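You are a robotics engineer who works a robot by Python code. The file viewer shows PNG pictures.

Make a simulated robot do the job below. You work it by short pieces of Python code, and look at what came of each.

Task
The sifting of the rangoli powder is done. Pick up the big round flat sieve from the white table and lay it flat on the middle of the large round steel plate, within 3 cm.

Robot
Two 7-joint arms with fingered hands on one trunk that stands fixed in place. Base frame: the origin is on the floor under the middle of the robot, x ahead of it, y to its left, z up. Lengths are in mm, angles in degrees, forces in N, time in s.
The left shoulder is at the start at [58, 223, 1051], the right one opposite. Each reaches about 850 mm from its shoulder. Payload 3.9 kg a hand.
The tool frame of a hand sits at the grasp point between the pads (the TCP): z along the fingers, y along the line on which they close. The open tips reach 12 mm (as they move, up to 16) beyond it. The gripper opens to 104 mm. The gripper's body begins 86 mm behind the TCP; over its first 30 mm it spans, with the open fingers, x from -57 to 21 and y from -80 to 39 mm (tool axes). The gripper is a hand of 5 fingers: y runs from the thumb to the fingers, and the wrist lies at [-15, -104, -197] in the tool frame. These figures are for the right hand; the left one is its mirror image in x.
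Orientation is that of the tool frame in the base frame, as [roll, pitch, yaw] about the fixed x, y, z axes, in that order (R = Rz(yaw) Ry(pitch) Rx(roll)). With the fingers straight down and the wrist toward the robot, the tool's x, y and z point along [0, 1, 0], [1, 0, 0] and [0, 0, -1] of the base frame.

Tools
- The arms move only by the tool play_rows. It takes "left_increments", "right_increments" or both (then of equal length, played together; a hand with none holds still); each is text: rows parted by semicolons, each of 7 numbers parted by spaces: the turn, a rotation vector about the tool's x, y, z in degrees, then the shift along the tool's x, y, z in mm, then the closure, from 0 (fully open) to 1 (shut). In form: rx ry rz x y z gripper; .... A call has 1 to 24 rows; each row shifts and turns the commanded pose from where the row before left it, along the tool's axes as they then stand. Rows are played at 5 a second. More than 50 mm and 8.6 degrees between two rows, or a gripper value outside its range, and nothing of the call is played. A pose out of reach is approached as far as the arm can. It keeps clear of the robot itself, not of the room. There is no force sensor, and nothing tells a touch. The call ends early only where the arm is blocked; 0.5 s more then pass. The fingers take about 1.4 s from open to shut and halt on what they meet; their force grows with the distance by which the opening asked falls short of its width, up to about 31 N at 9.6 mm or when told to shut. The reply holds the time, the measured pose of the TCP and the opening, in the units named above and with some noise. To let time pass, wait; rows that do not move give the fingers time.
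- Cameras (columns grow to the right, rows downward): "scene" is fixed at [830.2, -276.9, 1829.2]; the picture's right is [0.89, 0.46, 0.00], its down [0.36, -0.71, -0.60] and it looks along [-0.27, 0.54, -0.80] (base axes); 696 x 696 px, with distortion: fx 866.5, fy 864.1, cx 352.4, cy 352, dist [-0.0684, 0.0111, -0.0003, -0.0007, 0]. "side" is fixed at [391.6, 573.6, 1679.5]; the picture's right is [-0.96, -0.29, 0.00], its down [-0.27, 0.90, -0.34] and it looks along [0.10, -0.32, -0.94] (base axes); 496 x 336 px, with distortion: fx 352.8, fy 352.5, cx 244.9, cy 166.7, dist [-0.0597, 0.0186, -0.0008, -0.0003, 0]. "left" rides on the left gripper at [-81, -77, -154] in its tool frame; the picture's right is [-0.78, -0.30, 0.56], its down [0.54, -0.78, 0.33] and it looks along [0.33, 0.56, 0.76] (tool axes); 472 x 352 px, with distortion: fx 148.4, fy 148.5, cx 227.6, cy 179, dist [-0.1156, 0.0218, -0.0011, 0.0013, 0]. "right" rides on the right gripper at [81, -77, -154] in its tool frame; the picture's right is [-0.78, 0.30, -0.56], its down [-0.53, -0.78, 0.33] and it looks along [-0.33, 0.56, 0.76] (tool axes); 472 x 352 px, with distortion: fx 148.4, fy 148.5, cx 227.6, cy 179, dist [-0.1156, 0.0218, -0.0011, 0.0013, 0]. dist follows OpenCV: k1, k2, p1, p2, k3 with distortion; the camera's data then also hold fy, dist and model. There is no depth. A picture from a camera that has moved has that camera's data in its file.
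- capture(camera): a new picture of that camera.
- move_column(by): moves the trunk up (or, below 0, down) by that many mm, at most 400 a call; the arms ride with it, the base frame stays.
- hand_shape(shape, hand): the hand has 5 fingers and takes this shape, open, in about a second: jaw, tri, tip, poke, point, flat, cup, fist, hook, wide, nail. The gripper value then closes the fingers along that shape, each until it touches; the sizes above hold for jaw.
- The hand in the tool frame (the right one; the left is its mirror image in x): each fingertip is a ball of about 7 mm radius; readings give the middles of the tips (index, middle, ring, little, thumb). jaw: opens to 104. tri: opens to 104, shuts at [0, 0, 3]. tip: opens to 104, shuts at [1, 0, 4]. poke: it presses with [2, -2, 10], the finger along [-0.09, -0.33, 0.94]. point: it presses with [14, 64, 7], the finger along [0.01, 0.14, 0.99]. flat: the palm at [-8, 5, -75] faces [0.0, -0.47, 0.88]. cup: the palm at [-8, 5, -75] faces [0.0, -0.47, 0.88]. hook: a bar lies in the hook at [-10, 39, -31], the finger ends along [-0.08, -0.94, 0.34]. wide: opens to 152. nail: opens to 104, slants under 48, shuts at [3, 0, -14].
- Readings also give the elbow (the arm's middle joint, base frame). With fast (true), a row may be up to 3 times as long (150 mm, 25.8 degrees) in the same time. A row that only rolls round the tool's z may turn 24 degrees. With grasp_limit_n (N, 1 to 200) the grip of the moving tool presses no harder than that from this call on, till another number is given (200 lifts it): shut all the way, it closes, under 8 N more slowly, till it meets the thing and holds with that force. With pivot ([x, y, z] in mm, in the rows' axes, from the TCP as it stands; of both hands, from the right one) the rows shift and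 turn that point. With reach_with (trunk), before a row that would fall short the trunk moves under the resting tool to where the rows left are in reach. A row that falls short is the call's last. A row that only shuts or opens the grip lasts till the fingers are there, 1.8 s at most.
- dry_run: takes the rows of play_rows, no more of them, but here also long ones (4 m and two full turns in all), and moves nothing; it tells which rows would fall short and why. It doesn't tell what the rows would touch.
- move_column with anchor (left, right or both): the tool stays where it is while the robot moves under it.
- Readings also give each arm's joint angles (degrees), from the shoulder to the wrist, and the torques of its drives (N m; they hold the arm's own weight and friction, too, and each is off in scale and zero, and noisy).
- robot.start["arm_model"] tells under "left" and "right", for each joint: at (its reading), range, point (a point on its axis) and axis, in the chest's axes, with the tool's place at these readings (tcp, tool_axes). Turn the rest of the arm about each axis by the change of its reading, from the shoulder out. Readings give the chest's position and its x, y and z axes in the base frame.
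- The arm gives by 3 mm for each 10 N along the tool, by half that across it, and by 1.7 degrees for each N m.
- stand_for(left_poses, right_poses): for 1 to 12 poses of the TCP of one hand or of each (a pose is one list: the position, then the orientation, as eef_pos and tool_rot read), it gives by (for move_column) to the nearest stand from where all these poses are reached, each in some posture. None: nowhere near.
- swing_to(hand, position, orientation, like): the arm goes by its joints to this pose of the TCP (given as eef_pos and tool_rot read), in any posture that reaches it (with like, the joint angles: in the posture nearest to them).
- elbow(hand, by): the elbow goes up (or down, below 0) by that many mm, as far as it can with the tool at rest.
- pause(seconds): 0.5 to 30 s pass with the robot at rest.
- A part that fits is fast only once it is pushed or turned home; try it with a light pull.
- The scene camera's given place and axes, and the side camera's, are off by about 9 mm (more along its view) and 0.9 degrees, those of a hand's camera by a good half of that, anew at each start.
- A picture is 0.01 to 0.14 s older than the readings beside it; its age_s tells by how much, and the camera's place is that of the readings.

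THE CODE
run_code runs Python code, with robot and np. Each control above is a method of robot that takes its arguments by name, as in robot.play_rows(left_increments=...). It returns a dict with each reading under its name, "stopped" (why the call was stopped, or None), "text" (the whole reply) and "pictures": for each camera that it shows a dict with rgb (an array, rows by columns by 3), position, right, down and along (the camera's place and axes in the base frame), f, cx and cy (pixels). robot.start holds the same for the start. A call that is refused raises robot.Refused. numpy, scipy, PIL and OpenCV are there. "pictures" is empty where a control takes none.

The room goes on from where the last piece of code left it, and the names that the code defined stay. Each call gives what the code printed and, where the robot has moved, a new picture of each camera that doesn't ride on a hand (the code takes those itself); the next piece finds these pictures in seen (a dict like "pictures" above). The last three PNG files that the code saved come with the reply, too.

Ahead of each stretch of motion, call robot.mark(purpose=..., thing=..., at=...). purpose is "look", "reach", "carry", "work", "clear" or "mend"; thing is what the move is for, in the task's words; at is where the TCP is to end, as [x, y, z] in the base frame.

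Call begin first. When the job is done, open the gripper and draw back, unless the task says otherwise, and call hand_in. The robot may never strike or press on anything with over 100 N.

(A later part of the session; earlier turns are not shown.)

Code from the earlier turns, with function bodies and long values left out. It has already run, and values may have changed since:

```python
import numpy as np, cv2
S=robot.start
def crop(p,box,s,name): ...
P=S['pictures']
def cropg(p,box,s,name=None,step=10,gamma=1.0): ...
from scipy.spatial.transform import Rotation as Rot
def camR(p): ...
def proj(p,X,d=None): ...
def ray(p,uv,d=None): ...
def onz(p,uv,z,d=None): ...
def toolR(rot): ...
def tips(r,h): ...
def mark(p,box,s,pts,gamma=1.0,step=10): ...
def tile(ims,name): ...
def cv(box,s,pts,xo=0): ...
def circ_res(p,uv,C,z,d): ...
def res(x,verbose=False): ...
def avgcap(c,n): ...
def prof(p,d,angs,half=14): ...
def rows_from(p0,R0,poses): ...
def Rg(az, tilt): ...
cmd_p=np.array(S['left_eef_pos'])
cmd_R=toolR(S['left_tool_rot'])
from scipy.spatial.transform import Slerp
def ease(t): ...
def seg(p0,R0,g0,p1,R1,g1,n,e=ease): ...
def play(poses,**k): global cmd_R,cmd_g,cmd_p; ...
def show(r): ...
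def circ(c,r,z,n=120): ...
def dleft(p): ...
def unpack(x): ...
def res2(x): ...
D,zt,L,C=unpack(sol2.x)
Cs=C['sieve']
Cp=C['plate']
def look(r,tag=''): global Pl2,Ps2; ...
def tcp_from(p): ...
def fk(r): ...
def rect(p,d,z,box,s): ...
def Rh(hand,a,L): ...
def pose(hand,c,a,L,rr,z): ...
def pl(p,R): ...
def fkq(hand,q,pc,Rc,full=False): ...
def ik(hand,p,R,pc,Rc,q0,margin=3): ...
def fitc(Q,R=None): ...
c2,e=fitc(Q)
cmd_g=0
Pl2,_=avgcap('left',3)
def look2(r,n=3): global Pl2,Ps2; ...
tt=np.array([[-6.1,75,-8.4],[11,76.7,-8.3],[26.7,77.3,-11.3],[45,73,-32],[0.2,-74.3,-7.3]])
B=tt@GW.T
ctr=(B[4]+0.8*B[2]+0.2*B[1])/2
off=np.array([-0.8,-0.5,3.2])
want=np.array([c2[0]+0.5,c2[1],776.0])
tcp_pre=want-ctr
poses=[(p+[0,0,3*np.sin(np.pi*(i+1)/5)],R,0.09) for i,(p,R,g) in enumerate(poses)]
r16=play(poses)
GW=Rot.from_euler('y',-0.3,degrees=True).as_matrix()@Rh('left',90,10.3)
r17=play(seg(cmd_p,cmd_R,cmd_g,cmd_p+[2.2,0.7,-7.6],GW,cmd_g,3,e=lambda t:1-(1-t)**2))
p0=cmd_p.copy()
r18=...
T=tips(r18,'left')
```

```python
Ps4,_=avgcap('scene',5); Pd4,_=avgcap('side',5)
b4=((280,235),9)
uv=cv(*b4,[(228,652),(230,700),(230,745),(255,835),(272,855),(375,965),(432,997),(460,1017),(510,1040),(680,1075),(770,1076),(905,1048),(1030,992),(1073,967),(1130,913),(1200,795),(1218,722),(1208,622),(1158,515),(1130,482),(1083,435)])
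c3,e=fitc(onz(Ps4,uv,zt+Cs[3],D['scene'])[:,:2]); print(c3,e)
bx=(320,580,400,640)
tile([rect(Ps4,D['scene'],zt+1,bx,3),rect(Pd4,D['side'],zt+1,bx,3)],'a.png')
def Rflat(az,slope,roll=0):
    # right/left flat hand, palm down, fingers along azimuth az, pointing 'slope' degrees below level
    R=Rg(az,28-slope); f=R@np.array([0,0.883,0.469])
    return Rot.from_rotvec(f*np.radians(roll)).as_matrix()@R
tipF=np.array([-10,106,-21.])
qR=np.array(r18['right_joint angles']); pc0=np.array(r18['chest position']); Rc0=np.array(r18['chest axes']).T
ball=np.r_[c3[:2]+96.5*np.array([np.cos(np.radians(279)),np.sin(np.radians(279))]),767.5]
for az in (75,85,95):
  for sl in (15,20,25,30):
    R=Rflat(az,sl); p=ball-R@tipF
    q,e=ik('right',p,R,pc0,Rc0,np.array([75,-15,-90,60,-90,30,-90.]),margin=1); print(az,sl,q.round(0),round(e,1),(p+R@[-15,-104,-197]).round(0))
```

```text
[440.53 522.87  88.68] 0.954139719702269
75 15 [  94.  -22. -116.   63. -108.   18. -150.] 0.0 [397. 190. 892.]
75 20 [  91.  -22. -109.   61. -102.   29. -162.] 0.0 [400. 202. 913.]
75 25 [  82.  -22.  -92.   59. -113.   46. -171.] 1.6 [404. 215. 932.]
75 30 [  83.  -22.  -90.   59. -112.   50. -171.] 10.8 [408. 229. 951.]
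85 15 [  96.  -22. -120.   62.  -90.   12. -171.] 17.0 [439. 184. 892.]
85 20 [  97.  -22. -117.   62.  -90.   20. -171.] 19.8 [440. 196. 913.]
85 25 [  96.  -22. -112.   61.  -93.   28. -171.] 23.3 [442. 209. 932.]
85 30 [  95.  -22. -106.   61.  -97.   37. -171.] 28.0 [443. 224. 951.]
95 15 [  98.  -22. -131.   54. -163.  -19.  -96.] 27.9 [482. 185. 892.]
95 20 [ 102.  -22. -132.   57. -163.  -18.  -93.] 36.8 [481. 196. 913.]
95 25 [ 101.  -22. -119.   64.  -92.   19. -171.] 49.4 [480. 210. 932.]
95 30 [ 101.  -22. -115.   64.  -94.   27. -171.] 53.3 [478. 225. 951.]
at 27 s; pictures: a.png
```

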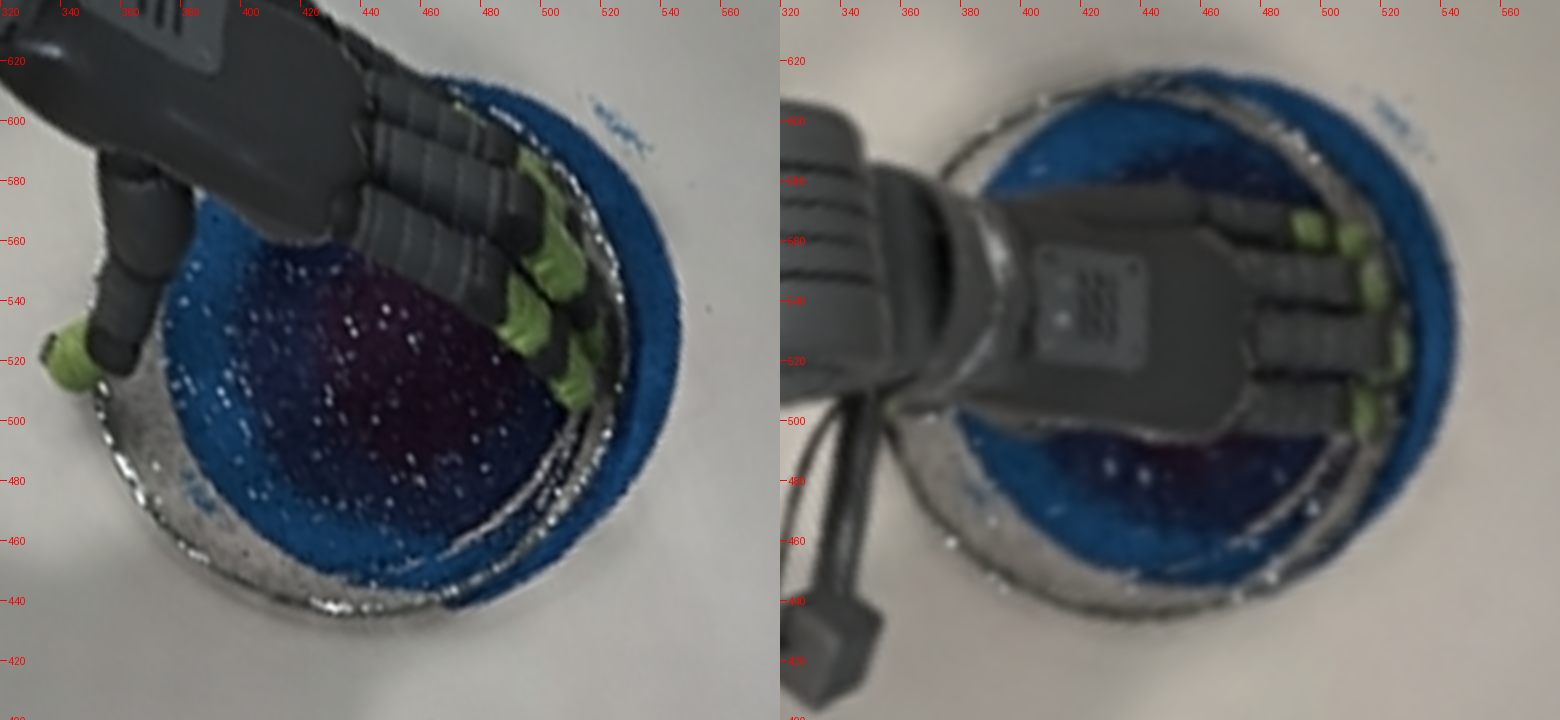

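```python
def uvec(a): return np.array([np.cos(np.radians(a)),np.sin(np.radians(a)),0.])
def rollR(a,deg):
    # turn about the rim's tangent so that the side of the tip that faces the sieve moves up
    u=uvec(a); return Rot.from_rotvec(np.cross(-u,[0,0,1.])*np.radians(deg)).as_matrix()
print((rollR(90,20)@Rh('left',90,0)-Rh('left',90,20)).round(3).max())
Rr0=toolR(S['right_tool_rot']); pr0=np.array([564.0,19.8,955.2])
tipI=np.array([8,100,-24.])
def rpose(c,a,R0,roll,z,rr=96.5,tip=None):
    tip=tipI if tip is None else tip
    R=rollR(a,roll)@R0; return np.r_[c[:2],z]+rr*uvec(a)-R@tip,R
aR=280
for az,sl,ro in ((72,20,-15),(72,20,15),(65,22,-15),(80,20,-15),(72,25,-15)):
    R0=Rflat(az,sl,ro); print(az,sl,ro,'tool x',R0[:,0].round(2))
    W=[rpose(c3,aR,R0,0,830,130),rpose(c3,aR,R0,0,767.5),rpose(c3,aR,R0,18,780),rpose(c3,aR,R0,36,838),rpose((c3[:2]+Cp[:2])/2,aR,R0,36,838),rpose(Cp,aR,R0,36,838),rpose(Cp,aR,R0,0,775)]
    q=np.array([75,-15,-90,60,-90,30,-150.])
    for p,R in W:
        q,e=ik('right',p,R,pc0,Rc0,q,margin=1); print('   ',q.round(0),round(e,1))
    d=robot.dry_run(right_increments=rows_from(pr0,Rr0,[(p,R,0) for p,R in W])); print(d['text'][:600])
```

```text
0.0
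72 20 -15 tool x [-0.95  0.21 -0.24]
    [  98.  -16. -102.   72. -116.   38. -160.] 0.0
    [  82.  -22.  -97.   59. -126.   40. -168.] 0.0
    [  71.  -16.  -91.   61. -137.   23. -165.] 0.0
    [  64.  -14.  -85.   61. -139.    9. -165.] 0.0
    [  84.    3. -107.   65. -136.  -12. -142.] 0.0
    [  90.    8. -122.   46. -144.  -39. -122.] 0.0
    [ 109.   -1. -146.   57. -161.  -22.  -99.] 0.0
every row is in reach
right fingertips at the last pose, as now bent (base frame): [[656.0, 109.0, 745.0], [673.0, 107.0, 749.0], [688.0, 103.0, 757.0], [696.0, 96.0, 778.0], [639.0, -6.0, 733.0]]
72 20 15 tool x [-0.89  0.38  0.24]
    [  90.  -13.  -95.   68.  -99.   38. -158.] 0.0
    [  83.  -21.  -98.   55.  -99.   34. -165.] 0.0
    [  78.  -16. -103.   58.  -90.   12. -171.] 7.0
    [  83.  -20. -118.   52. -120.  -20. -122.] 0.0
    [  91.   -5. -128.   54. -126.  -37. -108.] 0.0
    [  86.   -2. -138.   24. -135.  -64.  -88.] 0.0
    [ 104.   -2. -146.   45. -163.  -41.  -71.] 0.0
right hand would fall short: row 3, 4, 5, 6, 7 (row 3: joint 7 at its end (1 is at the shoulder); short by 6.0 mm and 6.0 degrees; another posture of the arm reaches the last pose; with reach_with the robot looks for a place from which the rows are in reach)
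right fingertips at the last pose, as now bent (base frame): [[634.0, 116.0, 745.0], [650.0, 111.0, 740.0], [666.0, 103.0, 739.0], [681.0, 92.0, 754.0], [591.0, 8.0, 729.0]]
65 22 -15 tool x [-0.92  0.32 -0.24]
    [  98.  -18. -102.   73. -122.   46. -148.] 0.0
    [  77.  -22.  -90.   63. -139.   50. -160.] 5.5
    [  67.  -17.  -86.   65. -149.   34. -155.] 0.0
    [  60.  -15.  -79.   67. -154.   21. -154.] 0.0
    [  80.    6.  -99.   73. -139.    2. -142.] 0.0
    [  92.   13. -119.   58. -145.  -26. -119.] 0.0
    [ 113.   -1. -146.   66. -163.  -11.  -92.] 4.2
every row is in reach
right fingertips at the last pose, as now bent (base frame): [[651.0, 109.0, 747.0], [667.0, 104.0, 750.0], [681.0, 99.0, 758.0], [690.0, 92.0, 780.0], [620.0, -4.0, 738.0]]
80 20 -15 tool x [-0.97  0.08 -0.24]
    [ 110.  -20. -120.   68.  -90.   19. -171.] 5.6
    [  92.  -22. -111.   59. -109.   25. -171.] 10.9
    [  90.  -22. -122.   54. -131.   -1. -139.] 0.0
    [  82.  -18. -112.   53. -111.  -13. -167.] 0.0
    [  91.   -4. -125.   55. -124.  -30. -144.] 0.0
    [  87.   -2. -137.   24. -135.  -57. -121.] 0.0
    [ 104.   -3. -146.   44. -163.  -35. -103.] 1.6
right hand would fall short: row 1, 2, 3 (row 1: joint 7 at its end (1 is at the shoulder); short by 9.0 mm and 2.0 degrees; another posture of the arm reaches the last pose; with reach_with the robot looks for a place from which the rows are in reach)
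right fingertips at the last pose, as now bent (base frame): [[661.0, 110.0, 746.0], [678.0, 109.0, 749.0], [693.0, 108.0, 757.0], [703.0, 102.0, 778.0], [661.0, -7.0, 733.0]]
72 25 -15 tool x [-0.95  0.19 -0.23]
    [ 100.  -18. -102.   68. -107.   43. -166.] 0.0
    [  83.  -22.  -94.   60. -124.   45. -171.] 7.9
    [  74.  -17.  -91.   61. -129.   29. -170.] 0.0
    [  69.  -14.  -86.   63. -130.   14. -170.] 0.0
    [  92.    1. -117.   66. -129.  -13. -140.] 0.0
    [  95.    6. -131.   47. -140.  -40. -119.] 0.0
    [ 111.   -1. -146.   59. -163.  -21.  -97.] 13.3
right hand would fall short: row 7 (row 7: joint 3, 5 at its end (1 is at the shoulder); short by 4.0 mm and 4.0 degrees; another posture of the arm reaches the last pose; with reach_with the robot looks for a place from which the rows are in reach)
right fingertips at the last pose, as now bent (base frame): [[655.0, 107.0, 749.0], [672.0, 104.0, 752.0], [687.0, 101.0, 760.0], [696.0, 96.0, 782.0], [638.0, -9.0, 747.0]]
at 27 s; pictures: scene, side
```

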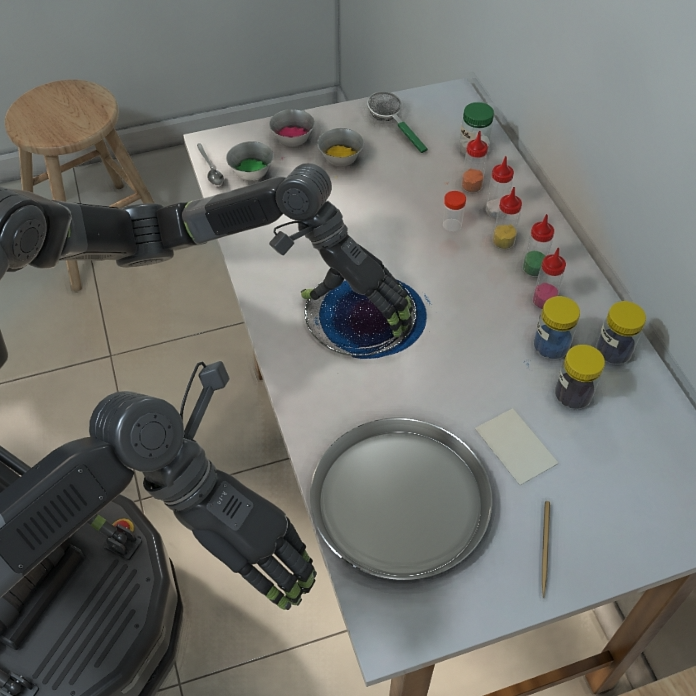

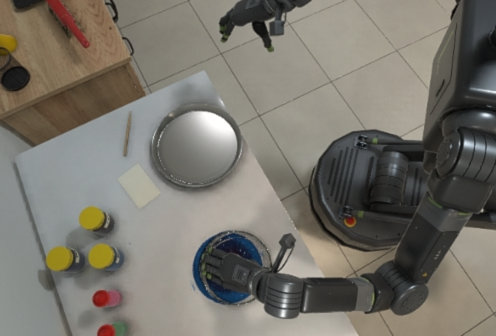

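```python
aL=106
robot.mark(purpose='mend',thing='big round flat sieve',at=[float(v) for v in np.r_[c3[:2],772]+93*uvec(aL)])
RL0=Rh('left',aL,5)
tgt=np.r_[c3[:2],806]+105*uvec(aL)
p0=cmd_p.copy(); sl=Slerp([0,1],Rot.from_matrix([cmd_R,RL0]))
poses=[(p0+[0,0,6],cmd_R,0.0),(p0+[0,0,20],cmd_R,0.0)]
for t in np.arange(1,7)/6:
    poses.append((np.r_[p0[:2]+(tgt[:2]-p0[:2])*ease(t),p0[2]+20+(tgt[2]-p0[2]-20)*(1-(1-t)**2)],sl(ease(t)).as_matrix(),0.3*t))
r19=play(poses)
r20=robot.hand_shape(shape='tip',hand='left'); cmd_g=0
r21=robot.hand_shape(shape='flat',hand='right'); show(r21)
print('right',r21['right_eef_pos'],r21['right_tool_rot'],r21['right_fingertips'],r21['right_width'])
Pr,_=avgcap('right',2); Ps2,_=avgcap('scene',4); Pd2,_=avgcap('side',3)
mark(Pr,(150,100,400,330),4,proj(Pr,tips(r21,'right')),0.7).save('a.png')
cropg(Ps2,(270,190,440,370),7,'b.png',gamma=0.8)
tile([mark(Ps2,(130,440,400,660),3,proj(Ps2,tips(r21,'right'),D['scene']),0.7),mark(Pd2,(180,0,330,70),5,proj(Pd2,tips(r21,'right'),D['side']),0.7)],'c.png')
```

```text
stopped None t 28.7
cmd [411.59 623.8  806.  ] meas [410.2, 621.9, 807.3] [179.7, 5.0, 105.9] w 109.8
tips tool [[-6.0, 58.5, 2.1], [10.9, 61.2, 2.4], [26.7, 61.4, -0.3], [42.2, 55.1, -18.8], [0.5, -58.6, 0.9]]
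tips base [[468.2, 632.0, 806.0], [466.1, 648.9, 804.3], [461.9, 664.4, 805.6], [451.1, 679.0, 822.6], [353.7, 606.2, 806.1]]
q [7.2, 52.8, 41.1, 91.4, 56.7, -84.2, -6.2] tau [5.38, 13.83, 5.46, 4.01, 0.13, 0.89, 0.19] elbow [64.9, 492.9, 865.9] chest [19.3, 1.6, 1057.2]
stopped None t 30.5
cmd [411.59 623.8  806.  ] meas [410.1, 621.6, 807.0] [179.8, 5.0, 105.9] w 102.0
tips tool [[-1.1, 57.5, 3.0], [8.9, -3.6, -47.2], [24.3, -7.1, -55.3], [36.4, -9.0, -61.2], [0.2, -59.7, 2.4]]
tips base [[465.8, 636.1, 804.3], [402.9, 633.1, 853.2], [395.1, 647.5, 859.9], [389.8, 659.1, 864.8], [352.7, 605.2, 804.4]]
q [7.2, 52.8, 41.1, 91.5, 56.7, -84.2, -6.2] tau [5.18, 13.99, 5.32, 3.06, 0.22, 0.77, 0.25] elbow [63.3, 493.0, 863.5] chest [19.2, 1.6, 1057.2]
right [565.2, 20.3, 954.8] [-180.0, 0.2, 90.0] [[11.1, 91.0, -18.4], [-9.6, 102.0, -15.5], [-31.8, 92.3, -16.4], [-53.1, 69.7, -30.7], [47.3, 53.1, -44.5]] 0.0
at 31 s; pictures: scene, side, a.png, b.png, c.png
```

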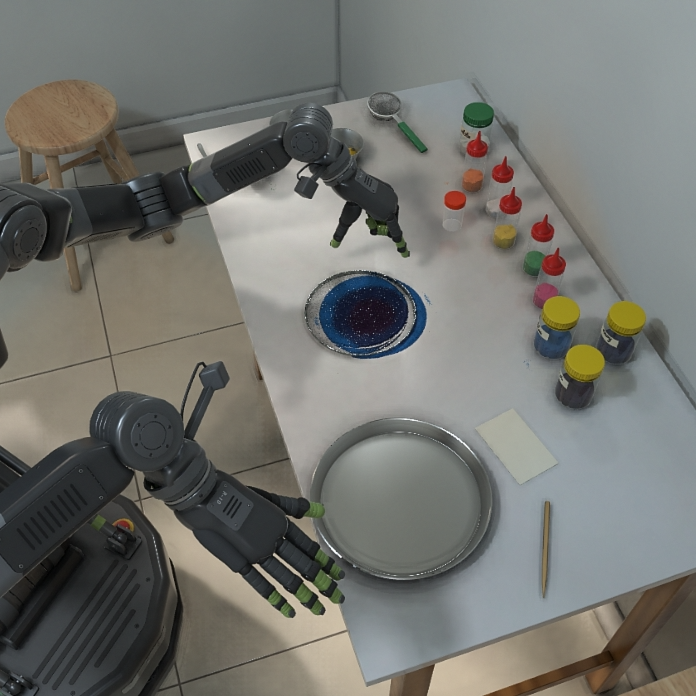

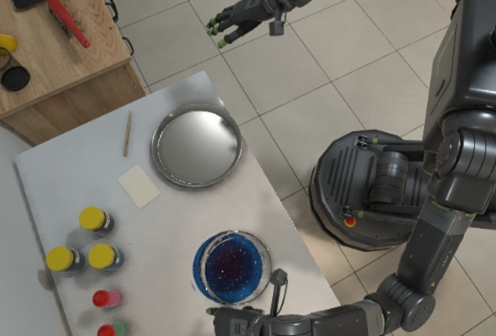

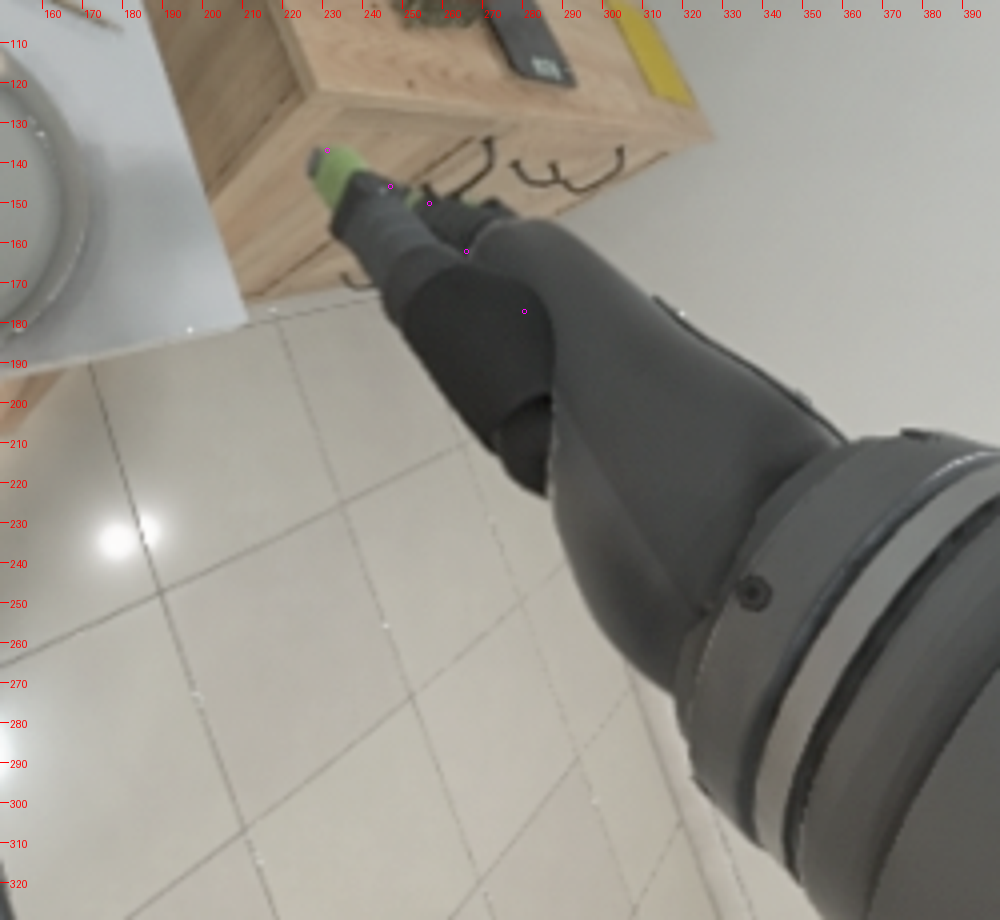

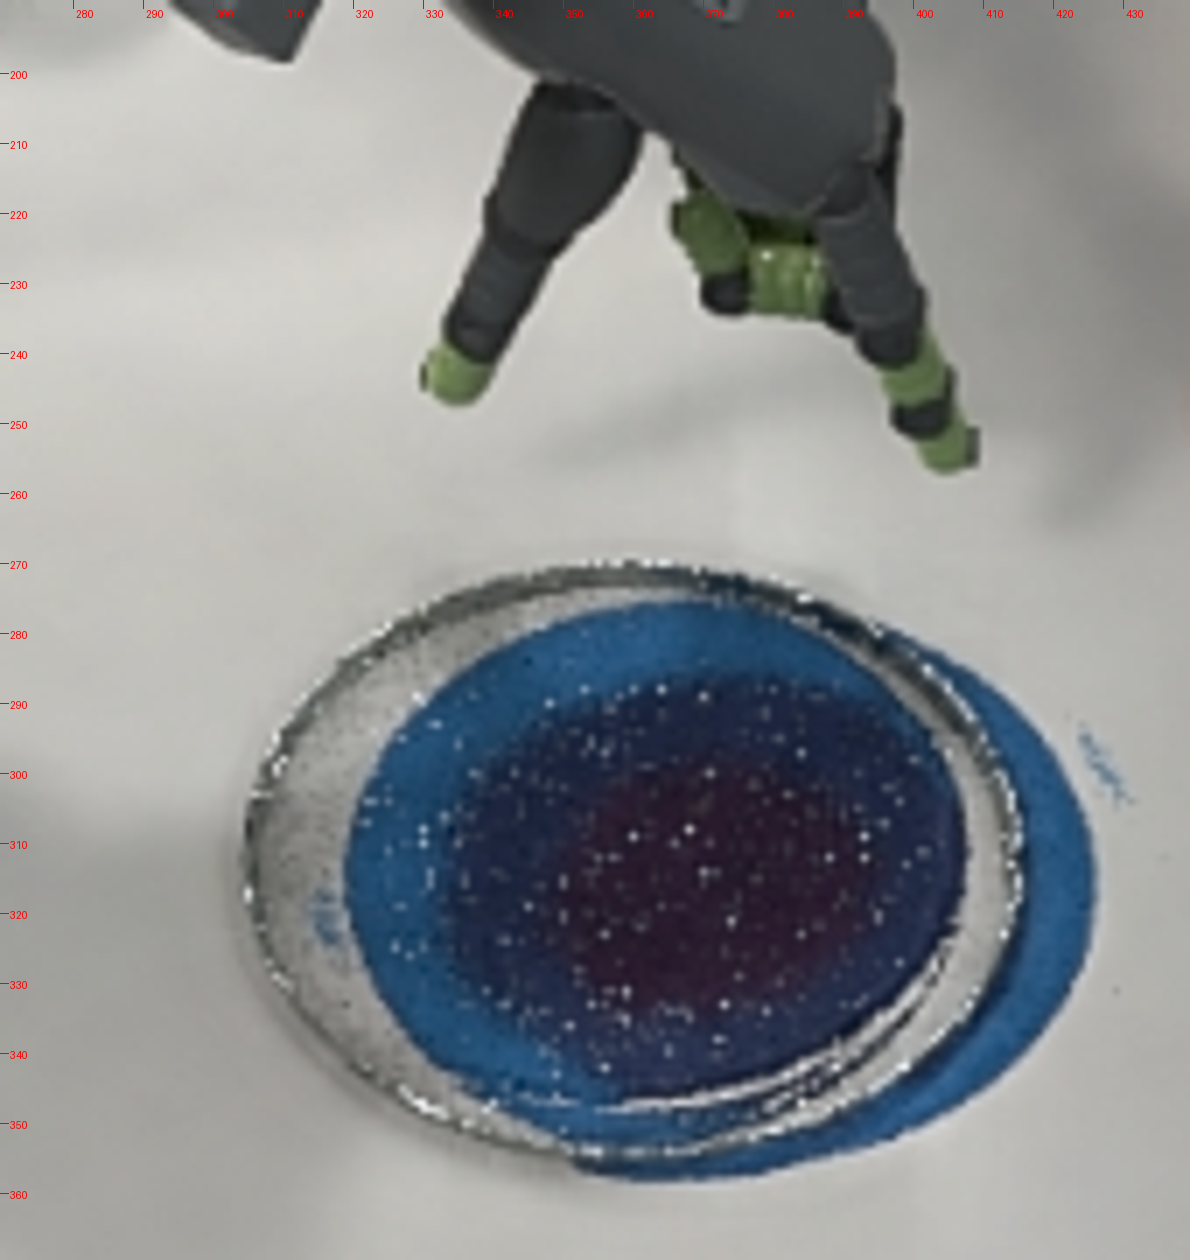

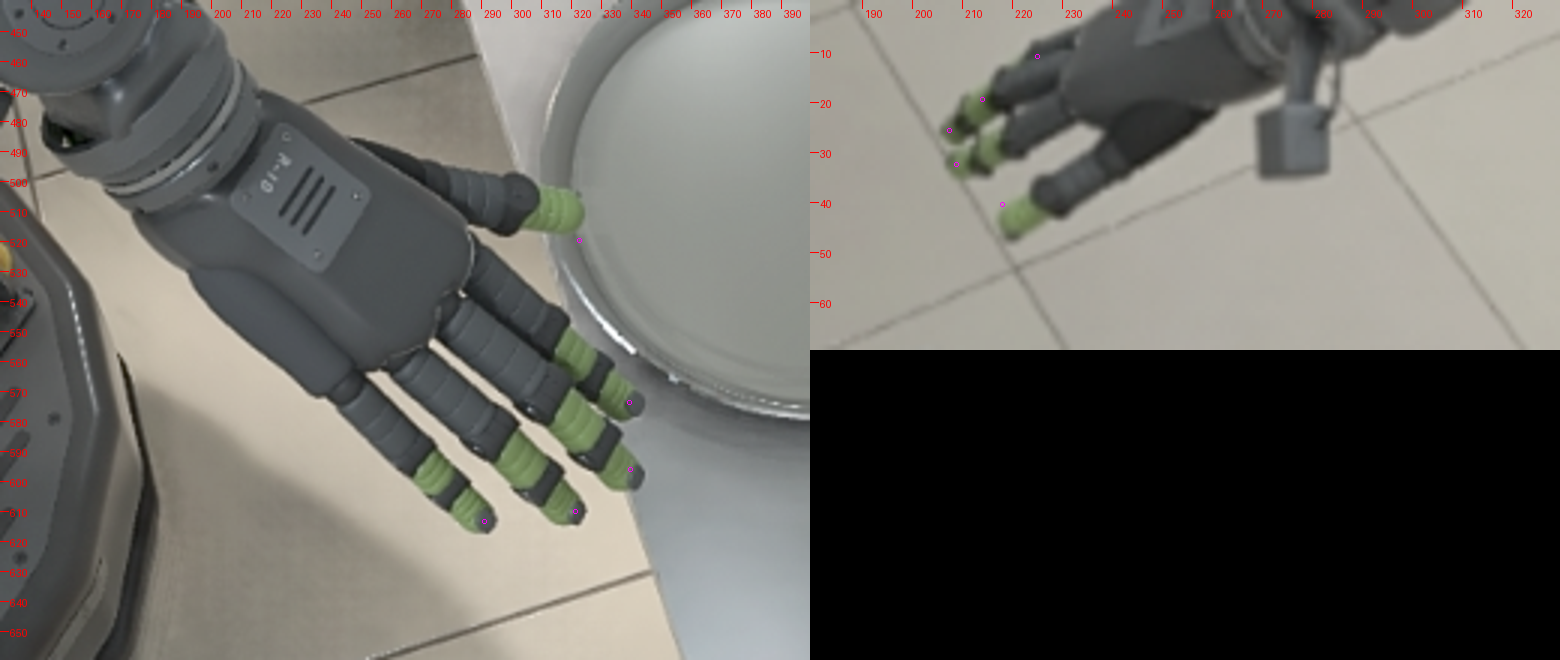

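```python
b5=((270,190),7)
uv=cv(*b5,[(247,835),(248,893),(262,945),(290,995),(370,1072),(428,1105),(490,1128),(590,1152),(645,1153),(710,1146),(770,1130),(903,1066),(972,995),(1010,920),(1018,883),(1012,815),(975,730),(930,670),(878,635),(805,598),(737,576),(650,564),(620,564),(425,611),(385,630),(340,663),(272,765),(262,790)])
c4,e=fitc(onz(Ps2,uv,zt+Cs[3],D['scene'])[:,:2]); print(c4,e)
tile([rect(Ps2,D['scene'],zt+1,(330,570,400,650),3),rect(Pd2,D['side'],zt+1,(330,570,400,650),3)],'a.png')
cR_p=np.array([564.3,20.0,955.0]); cR_R=toolR([-180,0.2,90])
tR=np.array(r21['right_fingertips']); tipI=tR[0].copy()
aR=280; aL=105
RR0=Rflat(68,22,-15); print(((tR-tipI)@RR0.T).round(1), [round(float(np.linalg.norm((96*uvec(aR)+(t-tipI)@RR0.T)[:2])),1) for t in tR])
tipL=np.array([-0.3,-0.5,3.4])
def lpose(c,a,roll,z,rr=92.3):
    R=Rh('left',a,3+roll); return np.r_[c[:2],z]+rr*uvec(a)-R@tipL,R
def Rz(d): return Rot.from_euler('z',d,degrees=True).as_matrix()
def both(c,psi,rollL,rollR_,zL,zR,dl=0,dr=0):
    pL,RL=lpose(c,aL+psi,rollL,zL,92.3+dl); pR,RR=rpose(c,aR+psi,Rz(psi)@RR0,rollR_,zR,96.1+dr); return pL,RL,pR,RR
for psi in (0,-15,-30):
    W=[both(c4,0,0,0,780,780,6,6),both(c4,0,0,0,768,768),both(c4,0,21,18,780,780),both(c4,0,42,36,838,838),both((c4[:2]+Cp[:2])/2,psi/2,42,36,838,838),both(Cp,psi,42,36,838,838),both(Cp,psi,15,15,800,800),both(Cp,psi,0,-10,770,773)]
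    q=np.array(r21['right_joint angles']); ql=np.array(r21['left_joint angles']); q=np.array([80,-20,-95,60,-125,40,-160.])
    print('psi',psi)
    for pL,RL,pR,RR in W:
        q,e=ik('right',pR,RR,pc0,Rc0,q,margin=1); ql,el=ik('left',pL,RL,pc0,Rc0,ql,margin=1); print('   ',q.round(0),round(e,1),ql.round(0),round(el,1))
    d=robot.dry_run(left_increments=rows_from(cmd_p,cmd_R,[(w[0],w[1],.6) for w in W]),right_increments=rows_from(cR_p,cR_R,[(w[2],w[3],0) for w in W])); print(d['text'][:700])
```

```text
[440.86 522.36  88.28] 1.3349053389463563
[[  0.    0.    0. ]
 [ 22.9   5.    3.2]
 [ 40.8 -10.4   8.5]
 [ 51.2 -38.2  25.4]
 [-50.2 -27.2  13.1]] [96.0, 97.9, 119.6, 149.1, 126.2]
psi 0
    [  81.  -22.  -90.   62. -132.   48. -166.] 4.6 [  7.  51.  38.  91.  54. -81.  -8.] 0.0
    [  79.  -22.  -90.   61. -134.   47. -166.] 9.0 [  7.  50.  37.  91.  53. -79.  -7.] 0.0
    [  70.  -18.  -87.   62. -141.   31. -162.] 0.0 [ 14.  50.  43.  76.  68. -86. -12.] 0.0
    [  63.  -15.  -80.   65. -145.   17. -161.] 0.0 [ 23.  54.  45.  62.  80. -95.  -9.] 0.0
    [  85.    4. -105.   69. -135.   -5. -141.] 0.0 [ 29.  40.  31.  84.  70. -87.  11.] 0.0
    [  94.   10. -123.   53. -143.  -32. -119.] 0.0 [ 40.  34.   7.  87.  60. -74.  27.] 0.0
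    [ 106.    4. -139.   59. -148.  -22. -110.] 0.0 [ 45.  35.  -8.  91.  39. -81.  30.] 0.0
    [ 115.   -1. -146.   68. -163.   -9.  -97.] 29.3 [ 47.  34. -18.  91.  26. -84.  30.] 0.0
right hand would fall short: row 2, 8 (row 2: joint 2 at its end (1 is at the shoulder); short by 5.0 mm and 0.0 degrees; another posture of the arm reaches the last pose; with reach_with the robot looks for a place from which the rows are in reach)
left fingertips at the last pose, as now bent (base frame): [[669.0, 346.0, 774.0], [607.0, 342.0, 823.0], [600.0, 357.0, 830.0], [595.0, 368.0, 835.0], [556.0, 317.0, 774.0]]
right fingertips at the last pose, as now bent (base frame): [[655.0, 149.0, 774.0], [677.0, 154.0, 778.0], [695.0, 140.0, 786.0], [705.0, 116.0, 807.0], [604.0, 124.0, 791.0]]
psi -15
    [  81.  -22.  -90.   62. -132.   48. -166.] 4.6 [  7.  51.  38.  91.  54. -81.  -8.] 0.0
    [  79.  -22.  -90.   61. -134.   47. -166.] 9.0 [  7.  50.  37.  91.  53. -79.  -7.] 0.0
    [  70.  -18.  -87.   62. -141.   31. -162.] 0.0 [ 14.  50.  43.  76.  68. -86. -12.] 0.0
    [  63.  -15.  -80.   65. -145.   17. -161.] 0.0 [ 23.  54.  45.  62.  80. -95.  -9.] 0.0
    [  64.    6.  -77.   80. -142.   18. -160.] 0.0 [ 37.  42.  26.  73.  73. -91.   2.] 0.0
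    [  73.   22.  -85.   81. -132.    8. -158.] 0.0 [ 54.  32.   4.  65.  67. -82.   5.] 0.0
    [  83.   20.  -92.   83. -127.   27. -161.] 0.0 [ 52.  33.  -7.  77.  48. -80.   7.] 0.0
    [  93.   10.  -97.   77. -119.   51. -169.] 0.0 [ 51.  32. -15.  81.  35. -78.   9.] 0.0
right hand would fall short: row 2 (row 2: joint 2 at its end (1 is at the shoulder); short by 5.0 mm and 0.0 degrees; another posture of the arm reaches the last pose; with reach_with the robot looks for a place from which the rows are in reach)
left fingertips at the last pose, as now bent (base frame): [[695.0, 334.0, 774.0], [634.0, 347.0, 823.0], [631.0, 363.0, 830.0], [629.0, 374.0, 836.0], [578.0, 335.0, 774.0]]
right fingertips at the last pose, as now bent (base frame): [[630.0, 148.0, 774.0], [653.0, 147.0, 778.0], [666.0, 129.0, 787.0], [670.0, 103.0, 807.0], [574.0, 137.0, 791.0]]
psi -30
    [  81.  -22.  -90.   62. -132.   48. -166.] 4.6 [  7.  51.  38.  91.  54. -81.  -8.] 0.0
    [  79.  -22.  -90.   61. -134.   47. -166.] 9.0 [  7.  50.  37.  91.  53. -79.  -7.] 0.0
    [  70.  -18.  -87.   62. -141.   31. -162.] 0.0 [ 14.  50.  43.  76.  68. -86. -12.] 0.0
    [  63.  -15.  -80.   65. -145.   17. -161.] 0.0 [ 23.  54.  45.  62.  80. -95.  -9.] 0.0
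    [  51.    2.  -65.   87. -163.   30. -155.] 0.0 [ 46.  43.  21.  62.  74. -95.  -7.] 0.0
    [  36.    5.  -41.   96. -163.   38. -171.] 1.0 [ 76.  28.   1.  28.  65. -88. -22.] 0.0
    [  50.    9.  -53.   96. -163.   60. -163.] 0.0 [ 62.  28.  -6.  58.  52. -83. -16.] 0.0
    [  66.    2.  -62.   86. -155.   83. -166.] 0.0 [ 57.  28. -12.  68.  42. -78. -13.] 0.0
right hand would fall short: row 2, 7 (row 2: joint 2 at its end (1 is at the shoulder); short by 5.0 mm and 0.0 degrees; another posture of the arm reaches the last pose; with reach_with the robot looks for a place from which the rows are in reach)
left fingertips at the last pose, as now bent (base frame): [[717.0, 316.0, 774.0], [661.0, 344.0, 823.0], [663.0, 361.0, 830.0], [664.0, 372.0, 836.0], [604.0, 348.0, 774.0]]
right fingertips at the last pose, as now bent (base frame): [[605.0, 153.0, 774.0], [627.0, 146.0, 778.0], [635.0, 125.0, 787.0], [632.0, 99.0, 807.0], [549.0, 157.0, 791.0]]
at 31 s; pictures: scene, side, a.png
```

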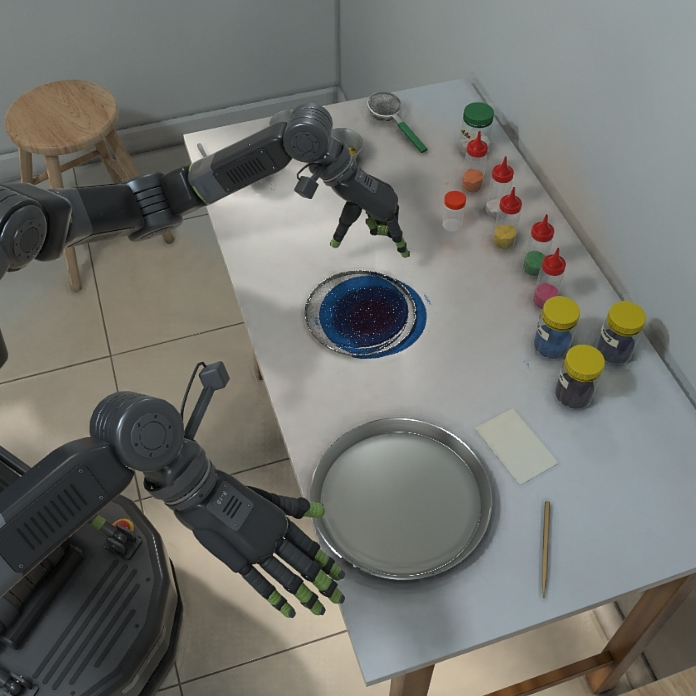

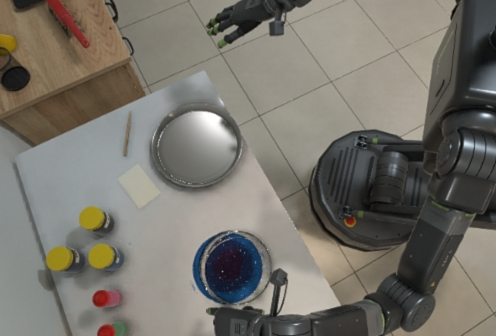

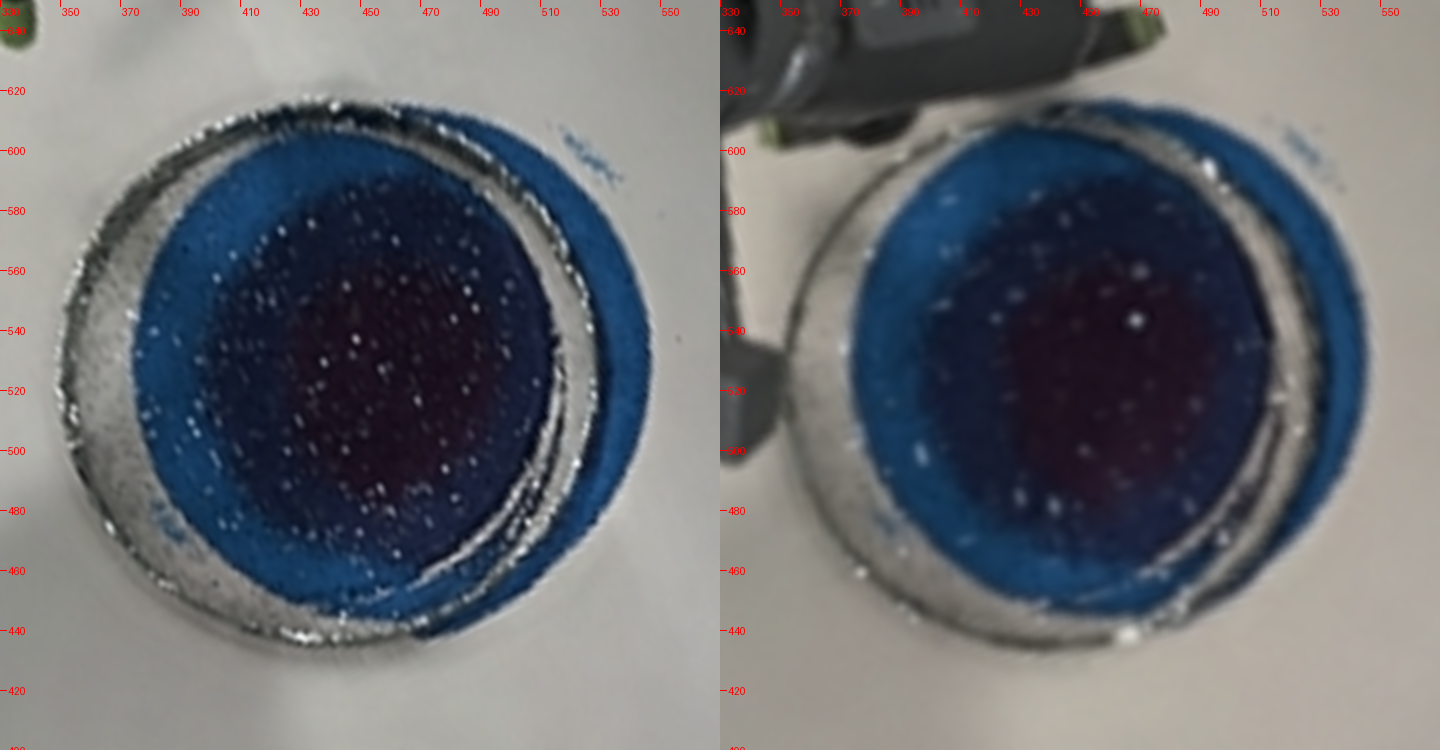

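```python
c4=np.array([440.7,522.5])
for az,sl_,ro in ((68,17,-15),(70,17,-15),(68,15,-15),(70,15,-16)):
    RR0=Rflat(az,sl_,ro); print(az,sl_,ro,((tR-tipI)@RR0.T).round(1)[:,2], [round(float(np.linalg.norm((96*uvec(aR)+(t-tipI)@RR0.T)[:2])),1) for t in tR])
    psi=-18
    W=[both(c4,0,0,0,780,780,6,6),both(c4,0,0,0,768,768,0,-7),both(c4,0,21,18,780,780),both(c4,0,42,36,838,838),both((c4[:2]+Cp[:2])/2,psi/2,42,36,838,838),both(Cp,psi,42,36,838,838),both(Cp,psi,15,15,800,800),both(Cp,psi,0,-12,770,773)]
    q=np.array([80,-20,-95,60,-125,40,-160.])
    for pL,RL,pR,RR in W:
        q,e=ik('right',pR,RR,pc0,Rc0,q,margin=1); print('   ',q.round(0),round(e,1))
    d=robot.dry_run(left_increments=rows_from(cmd_p,cmd_R,[(w[0],w[1],.6) for w in W]),right_increments=rows_from(cR_p,cR_R,[(w[2],w[3],0) for w in W])); print(d['text'].split('\n')[0])
```

```text
68 17 -15 [ 0.   4.3  8.9 23.9  9.3] [96.0, 98.1, 120.1, 150.5, 127.2]
    [  83.  -21.  -96.   63. -134.   41. -157.] 0.0
    [  76.  -22.  -90.   61. -141.   43. -163.] 5.8
    [  65.  -17.  -85.   63. -150.   27. -159.] 0.0
    [  58.  -16.  -77.   63. -154.   13. -159.] 0.0
    [  56.    4.  -70.   80. -154.   16. -157.] 0.0
    [  59.   20.  -69.   83. -149.   12. -155.] 0.0
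    [  69.   20.  -76.   87. -143.   33. -160.] 0.0
    [  82.   12.  -83.   82. -134.   59. -168.] 0.0
every row is in reach
70 17 -15 [ 0.   4.3  8.9 23.9  9.3] [96.0, 97.3, 119.0, 149.6, 128.6]
    [  83.  -21.  -96.   62. -131.   39. -161.] 0.0
    [  76.  -22.  -90.   60. -137.   41. -167.] 5.0
    [  66.  -17.  -85.   62. -145.   25. -164.] 0.0
    [  60.  -16.  -79.   62. -147.   10. -164.] 0.0
    [  57.    4.  -72.   79. -148.   14. -163.] 0.0
    [  61.   20.  -71.   82. -143.    9. -160.] 0.0
    [  70.   21.  -78.   86. -139.   30. -163.] 0.0
    [  83.   12.  -84.   81. -131.   57. -170.] 0.0
every row is in reach
68 15 -15 [ 0.   4.7  9.1 23.2  7.7] [96.0, 98.2, 120.3, 151.1, 127.5]
    [  81.  -20.  -96.   64. -138.   40. -155.] 0.0
    [  74.  -22.  -90.   61. -143.   41. -162.] 2.9
    [  63.  -17.  -84.   63. -154.   25. -158.] 0.0
    [  56.  -16.  -76.   62. -157.   10. -158.] 0.0
    [  54.    3.  -69.   79. -157.   14. -157.] 0.0
    [  57.   19.  -67.   83. -152.   10. -155.] 0.0
    [  67.   20.  -75.   87. -146.   31. -159.] 0.0
    [  80.   13.  -82.   83. -137.   58. -167.] 0.0
every row is in reach
70 15 -16 [ 0.   5.1  9.8 24.3  7.1] [96.0, 97.3, 119.0, 149.7, 129.1]
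    [  82.  -20.  -97.   63. -135.   38. -159.] 0.0
    [  75.  -22.  -90.   60. -140.   40. -166.] 2.2
    [  64.  -17.  -84.   62. -150.   23. -163.] 0.0
    [  57.  -16.  -77.   61. -152.    8. -163.] 0.0
    [  55.    4.  -70.   78. -152.   12. -162.] 0.0
    [  58.   19.  -68.   81. -147.    8. -160.] 0.0
    [  68.   21.  -76.   86. -143.   29. -163.] 0.0
    [  81.   13.  -83.   82. -134.   56. -170.] 0.0
every row is in reach
at 31 s; pictures: scene, side
```

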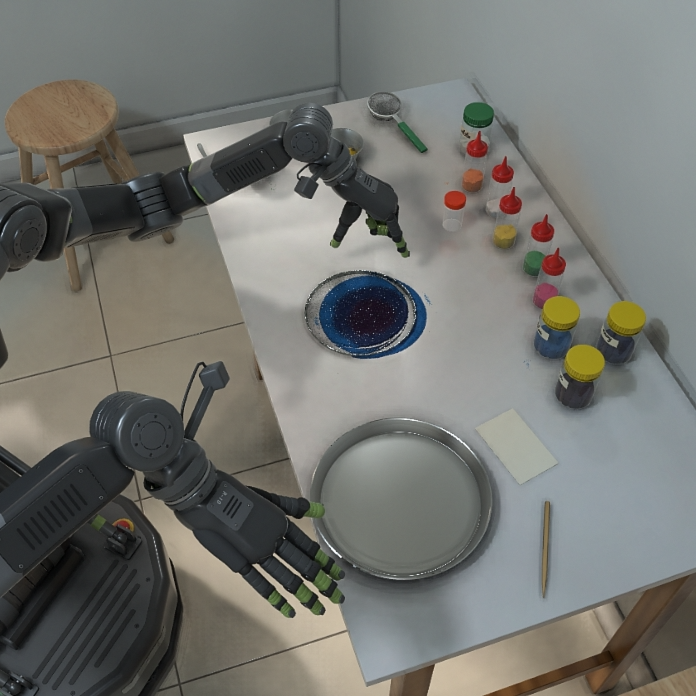

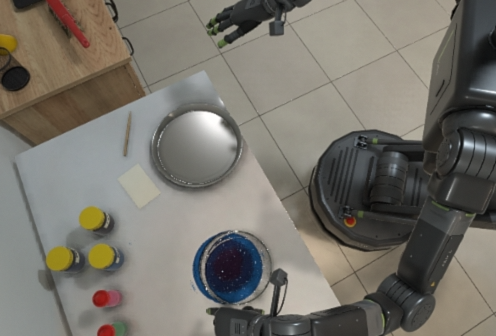

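```python
RR0=Rflat(69,16,-13)
def play2(poses,gL=None,**k):
    global cmd_p,cmd_R,cmd_g,cR_p,cR_R
    gs=[cmd_g]*len(poses) if gL is None else gL
    r=robot.play_rows(left_increments=rows_from(cmd_p,cmd_R,[(w[0],w[1],g) for w,g in zip(poses,gs)]),right_increments=rows_from(cR_p,cR_R,[(w[2],w[3],0) for w in poses]),**k)
    cmd_p,cmd_R,cR_p,cR_R=[np.array(v) for v in poses[-1]]; cmd_g=gs[-1]
    show2(r); return r
def show2(r):
    print('stopped',r['stopped'],'t',r['clock'],'chest',r['chest position'])
    for h,p,R in (('left',cmd_p,cmd_R),('right',cR_p,cR_R)):
        print(h,'meas-cmd',(np.array(r[h+'_eef_pos'])-p).round(1),'rot err',np.degrees(Rot.from_matrix(toolR(r[h+'_tool_rot'])@R.T).as_rotvec()).round(1),'q',r[h+'_joint angles'],'tau',r[h+'_joint torques'])
        T=tips(r,h); idx=[0,4] if h=='left' else [0,1,4]
        print('   tips tool',[r[h+'_fingertips'][i] for i in idx],'base',T[idx].round(1).tolist())
E=both(c4,0,0,0,782,783,5,5)
n=14; slR=Slerp([0,1],Rot.from_matrix([cR_R,E[3]])); slL=Slerp([0,1],Rot.from_matrix([cmd_R,E[1]]))
t0=cR_p+cR_R@tipI; t1=E[2]+E[3]@tipI
poses=[]; gs=[]
for t in np.arange(1,n+1)/n:
    e=ease(t); ex=ease(min(1,t/0.93)); R=slR(ex).as_matrix()
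    tp=np.r_[t0[:2]+(t1[:2]-t0[:2])*ex, t0[2]+(t1[2]-t0[2])*ease(t**1.35)]
    poses.append((cmd_p+(E[0]-cmd_p)*e,slL(e).as_matrix(),tp-R@tipI,R)); gs.append(0.6*min(1,t/0.7))
    
steps=[(np.linalg.norm(b[2]-a[2]),np.degrees(Rot.from_matrix(a[3].T@b[3]).magnitude())) for a,b in zip([(0,0,cR_p,cR_R)]+poses,poses)]
print(np.max(steps,0)); print([(w[2]+w[3]@tipI).round(0).tolist() for w in poses])
```

```text
[44.37  8.69]
[[652.0, 38.0, 973.0], [643.0, 56.0, 971.0], [629.0, 84.0, 965.0], [611.0, 119.0, 956.0], [590.0, 160.0, 944.0], [568.0, 204.0, 928.0], [546.0, 249.0, 908.0], [524.0, 293.0, 887.0], [503.0, 334.0, 864.0], [485.0, 369.0, 841.0], [471.0, 398.0, 819.0], [462.0, 416.0, 801.0], [458.0, 423.0, 788.0], [458.0, 423.0, 783.0]]
at 31 s; pictures: none, as the robot has not moved
```

```python
n=16; poses=[]; gs=[]
for t in np.arange(1,n+1)/n:
    e=ease(t); ex=ease(min(1,t/0.94)); R=slR(ex).as_matrix()
    tp=np.r_[t0[:2]+(t1[:2]-t0[:2])*ex, t0[2]+(t1[2]-t0[2])*ease(t**1.35)]
    poses.append((cmd_p+(E[0]-cmd_p)*e,slL(e).as_matrix(),tp-R@tipI,R)); gs.append(0.6*min(1,t/0.7))
d=robot.dry_run(left_increments=rows_from(cmd_p,cmd_R,[(w[0],w[1],g) for w,g in zip(poses,gs)]),right_increments=rows_from(cR_p,cR_R,[(w[2],w[3],0) for w in poses])); print(d['text'].split('\n')[0])
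assert 'every row is in reach' in d['text']
robot.mark(purpose='reach',thing='big round flat sieve',at=[float(v) for v in both(c4,0,0,0,768,768)[2]])
r22=play2(poses,gs)
def look3(r,n=3,box=(285,215,445,385)):
    global Pl2,Ps2,Pr2
    Pl2,_=avgcap('left',n); Ps2,_=avgcap('scene',n); Pr2,_=avgcap('right',n); T=np.r_[tips(r,'left')[[0,4]],tips(r,'right')]
    tile([mark(Pl2,(180,130,380,290),4,proj(Pl2,T,dleft(Pl2)),0.8),mark(Pr2,(140,60,300,220),5,proj(Pr2,T,dright(Pr2)),0.8)],'a.png')
    mark(Ps2,box,8,proj(Ps2,T,D['scene']),0.8).save('b.png')
def dright(p):
    off=camR(P['right'])@D['right'][:3]
    return np.r_[camR(p).T@off,D['right'][3:]]
look3(r22)
```

```text
every row is in reach
stopped None t 34.8 chest [20.0, 5.1, 1055.8]
left meas-cmd [-0.1 -0.1  1.6] rot err [ 0.  -0.  -0.1] q [7.3, 51.1, 38.8, 92.5, 54.0, -82.5, -6.9] tau [5.9, 13.69, 5.43, 3.23, 0.19, 0.86, 0.25]
   tips tool [[0.7, 26.6, 3.8], [0.4, -28.8, 2.8]] base [[441.4, 624.3, 783.2], [387.9, 609.8, 784.2]]
right meas-cmd [-0.9 -1.2  2. ] rot err [-0.1  0.1  0.2] q [84.8, -19.4, -97.3, 65.6, -132.2, 39.1, -155.4] tau [21.44, -3.04, 6.85, 0.85, -0.13, -0.72, -0.13]
   tips tool [[12.0, 96.5, -24.5], [-10.7, 105.8, -20.0], [40.8, 56.7, -46.5]] base [[456.0, 426.5, 791.6], [480.6, 429.4, 793.9], [413.6, 394.2, 798.7]]
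at 35 s; pictures: scene, side, a.png, b.png
```

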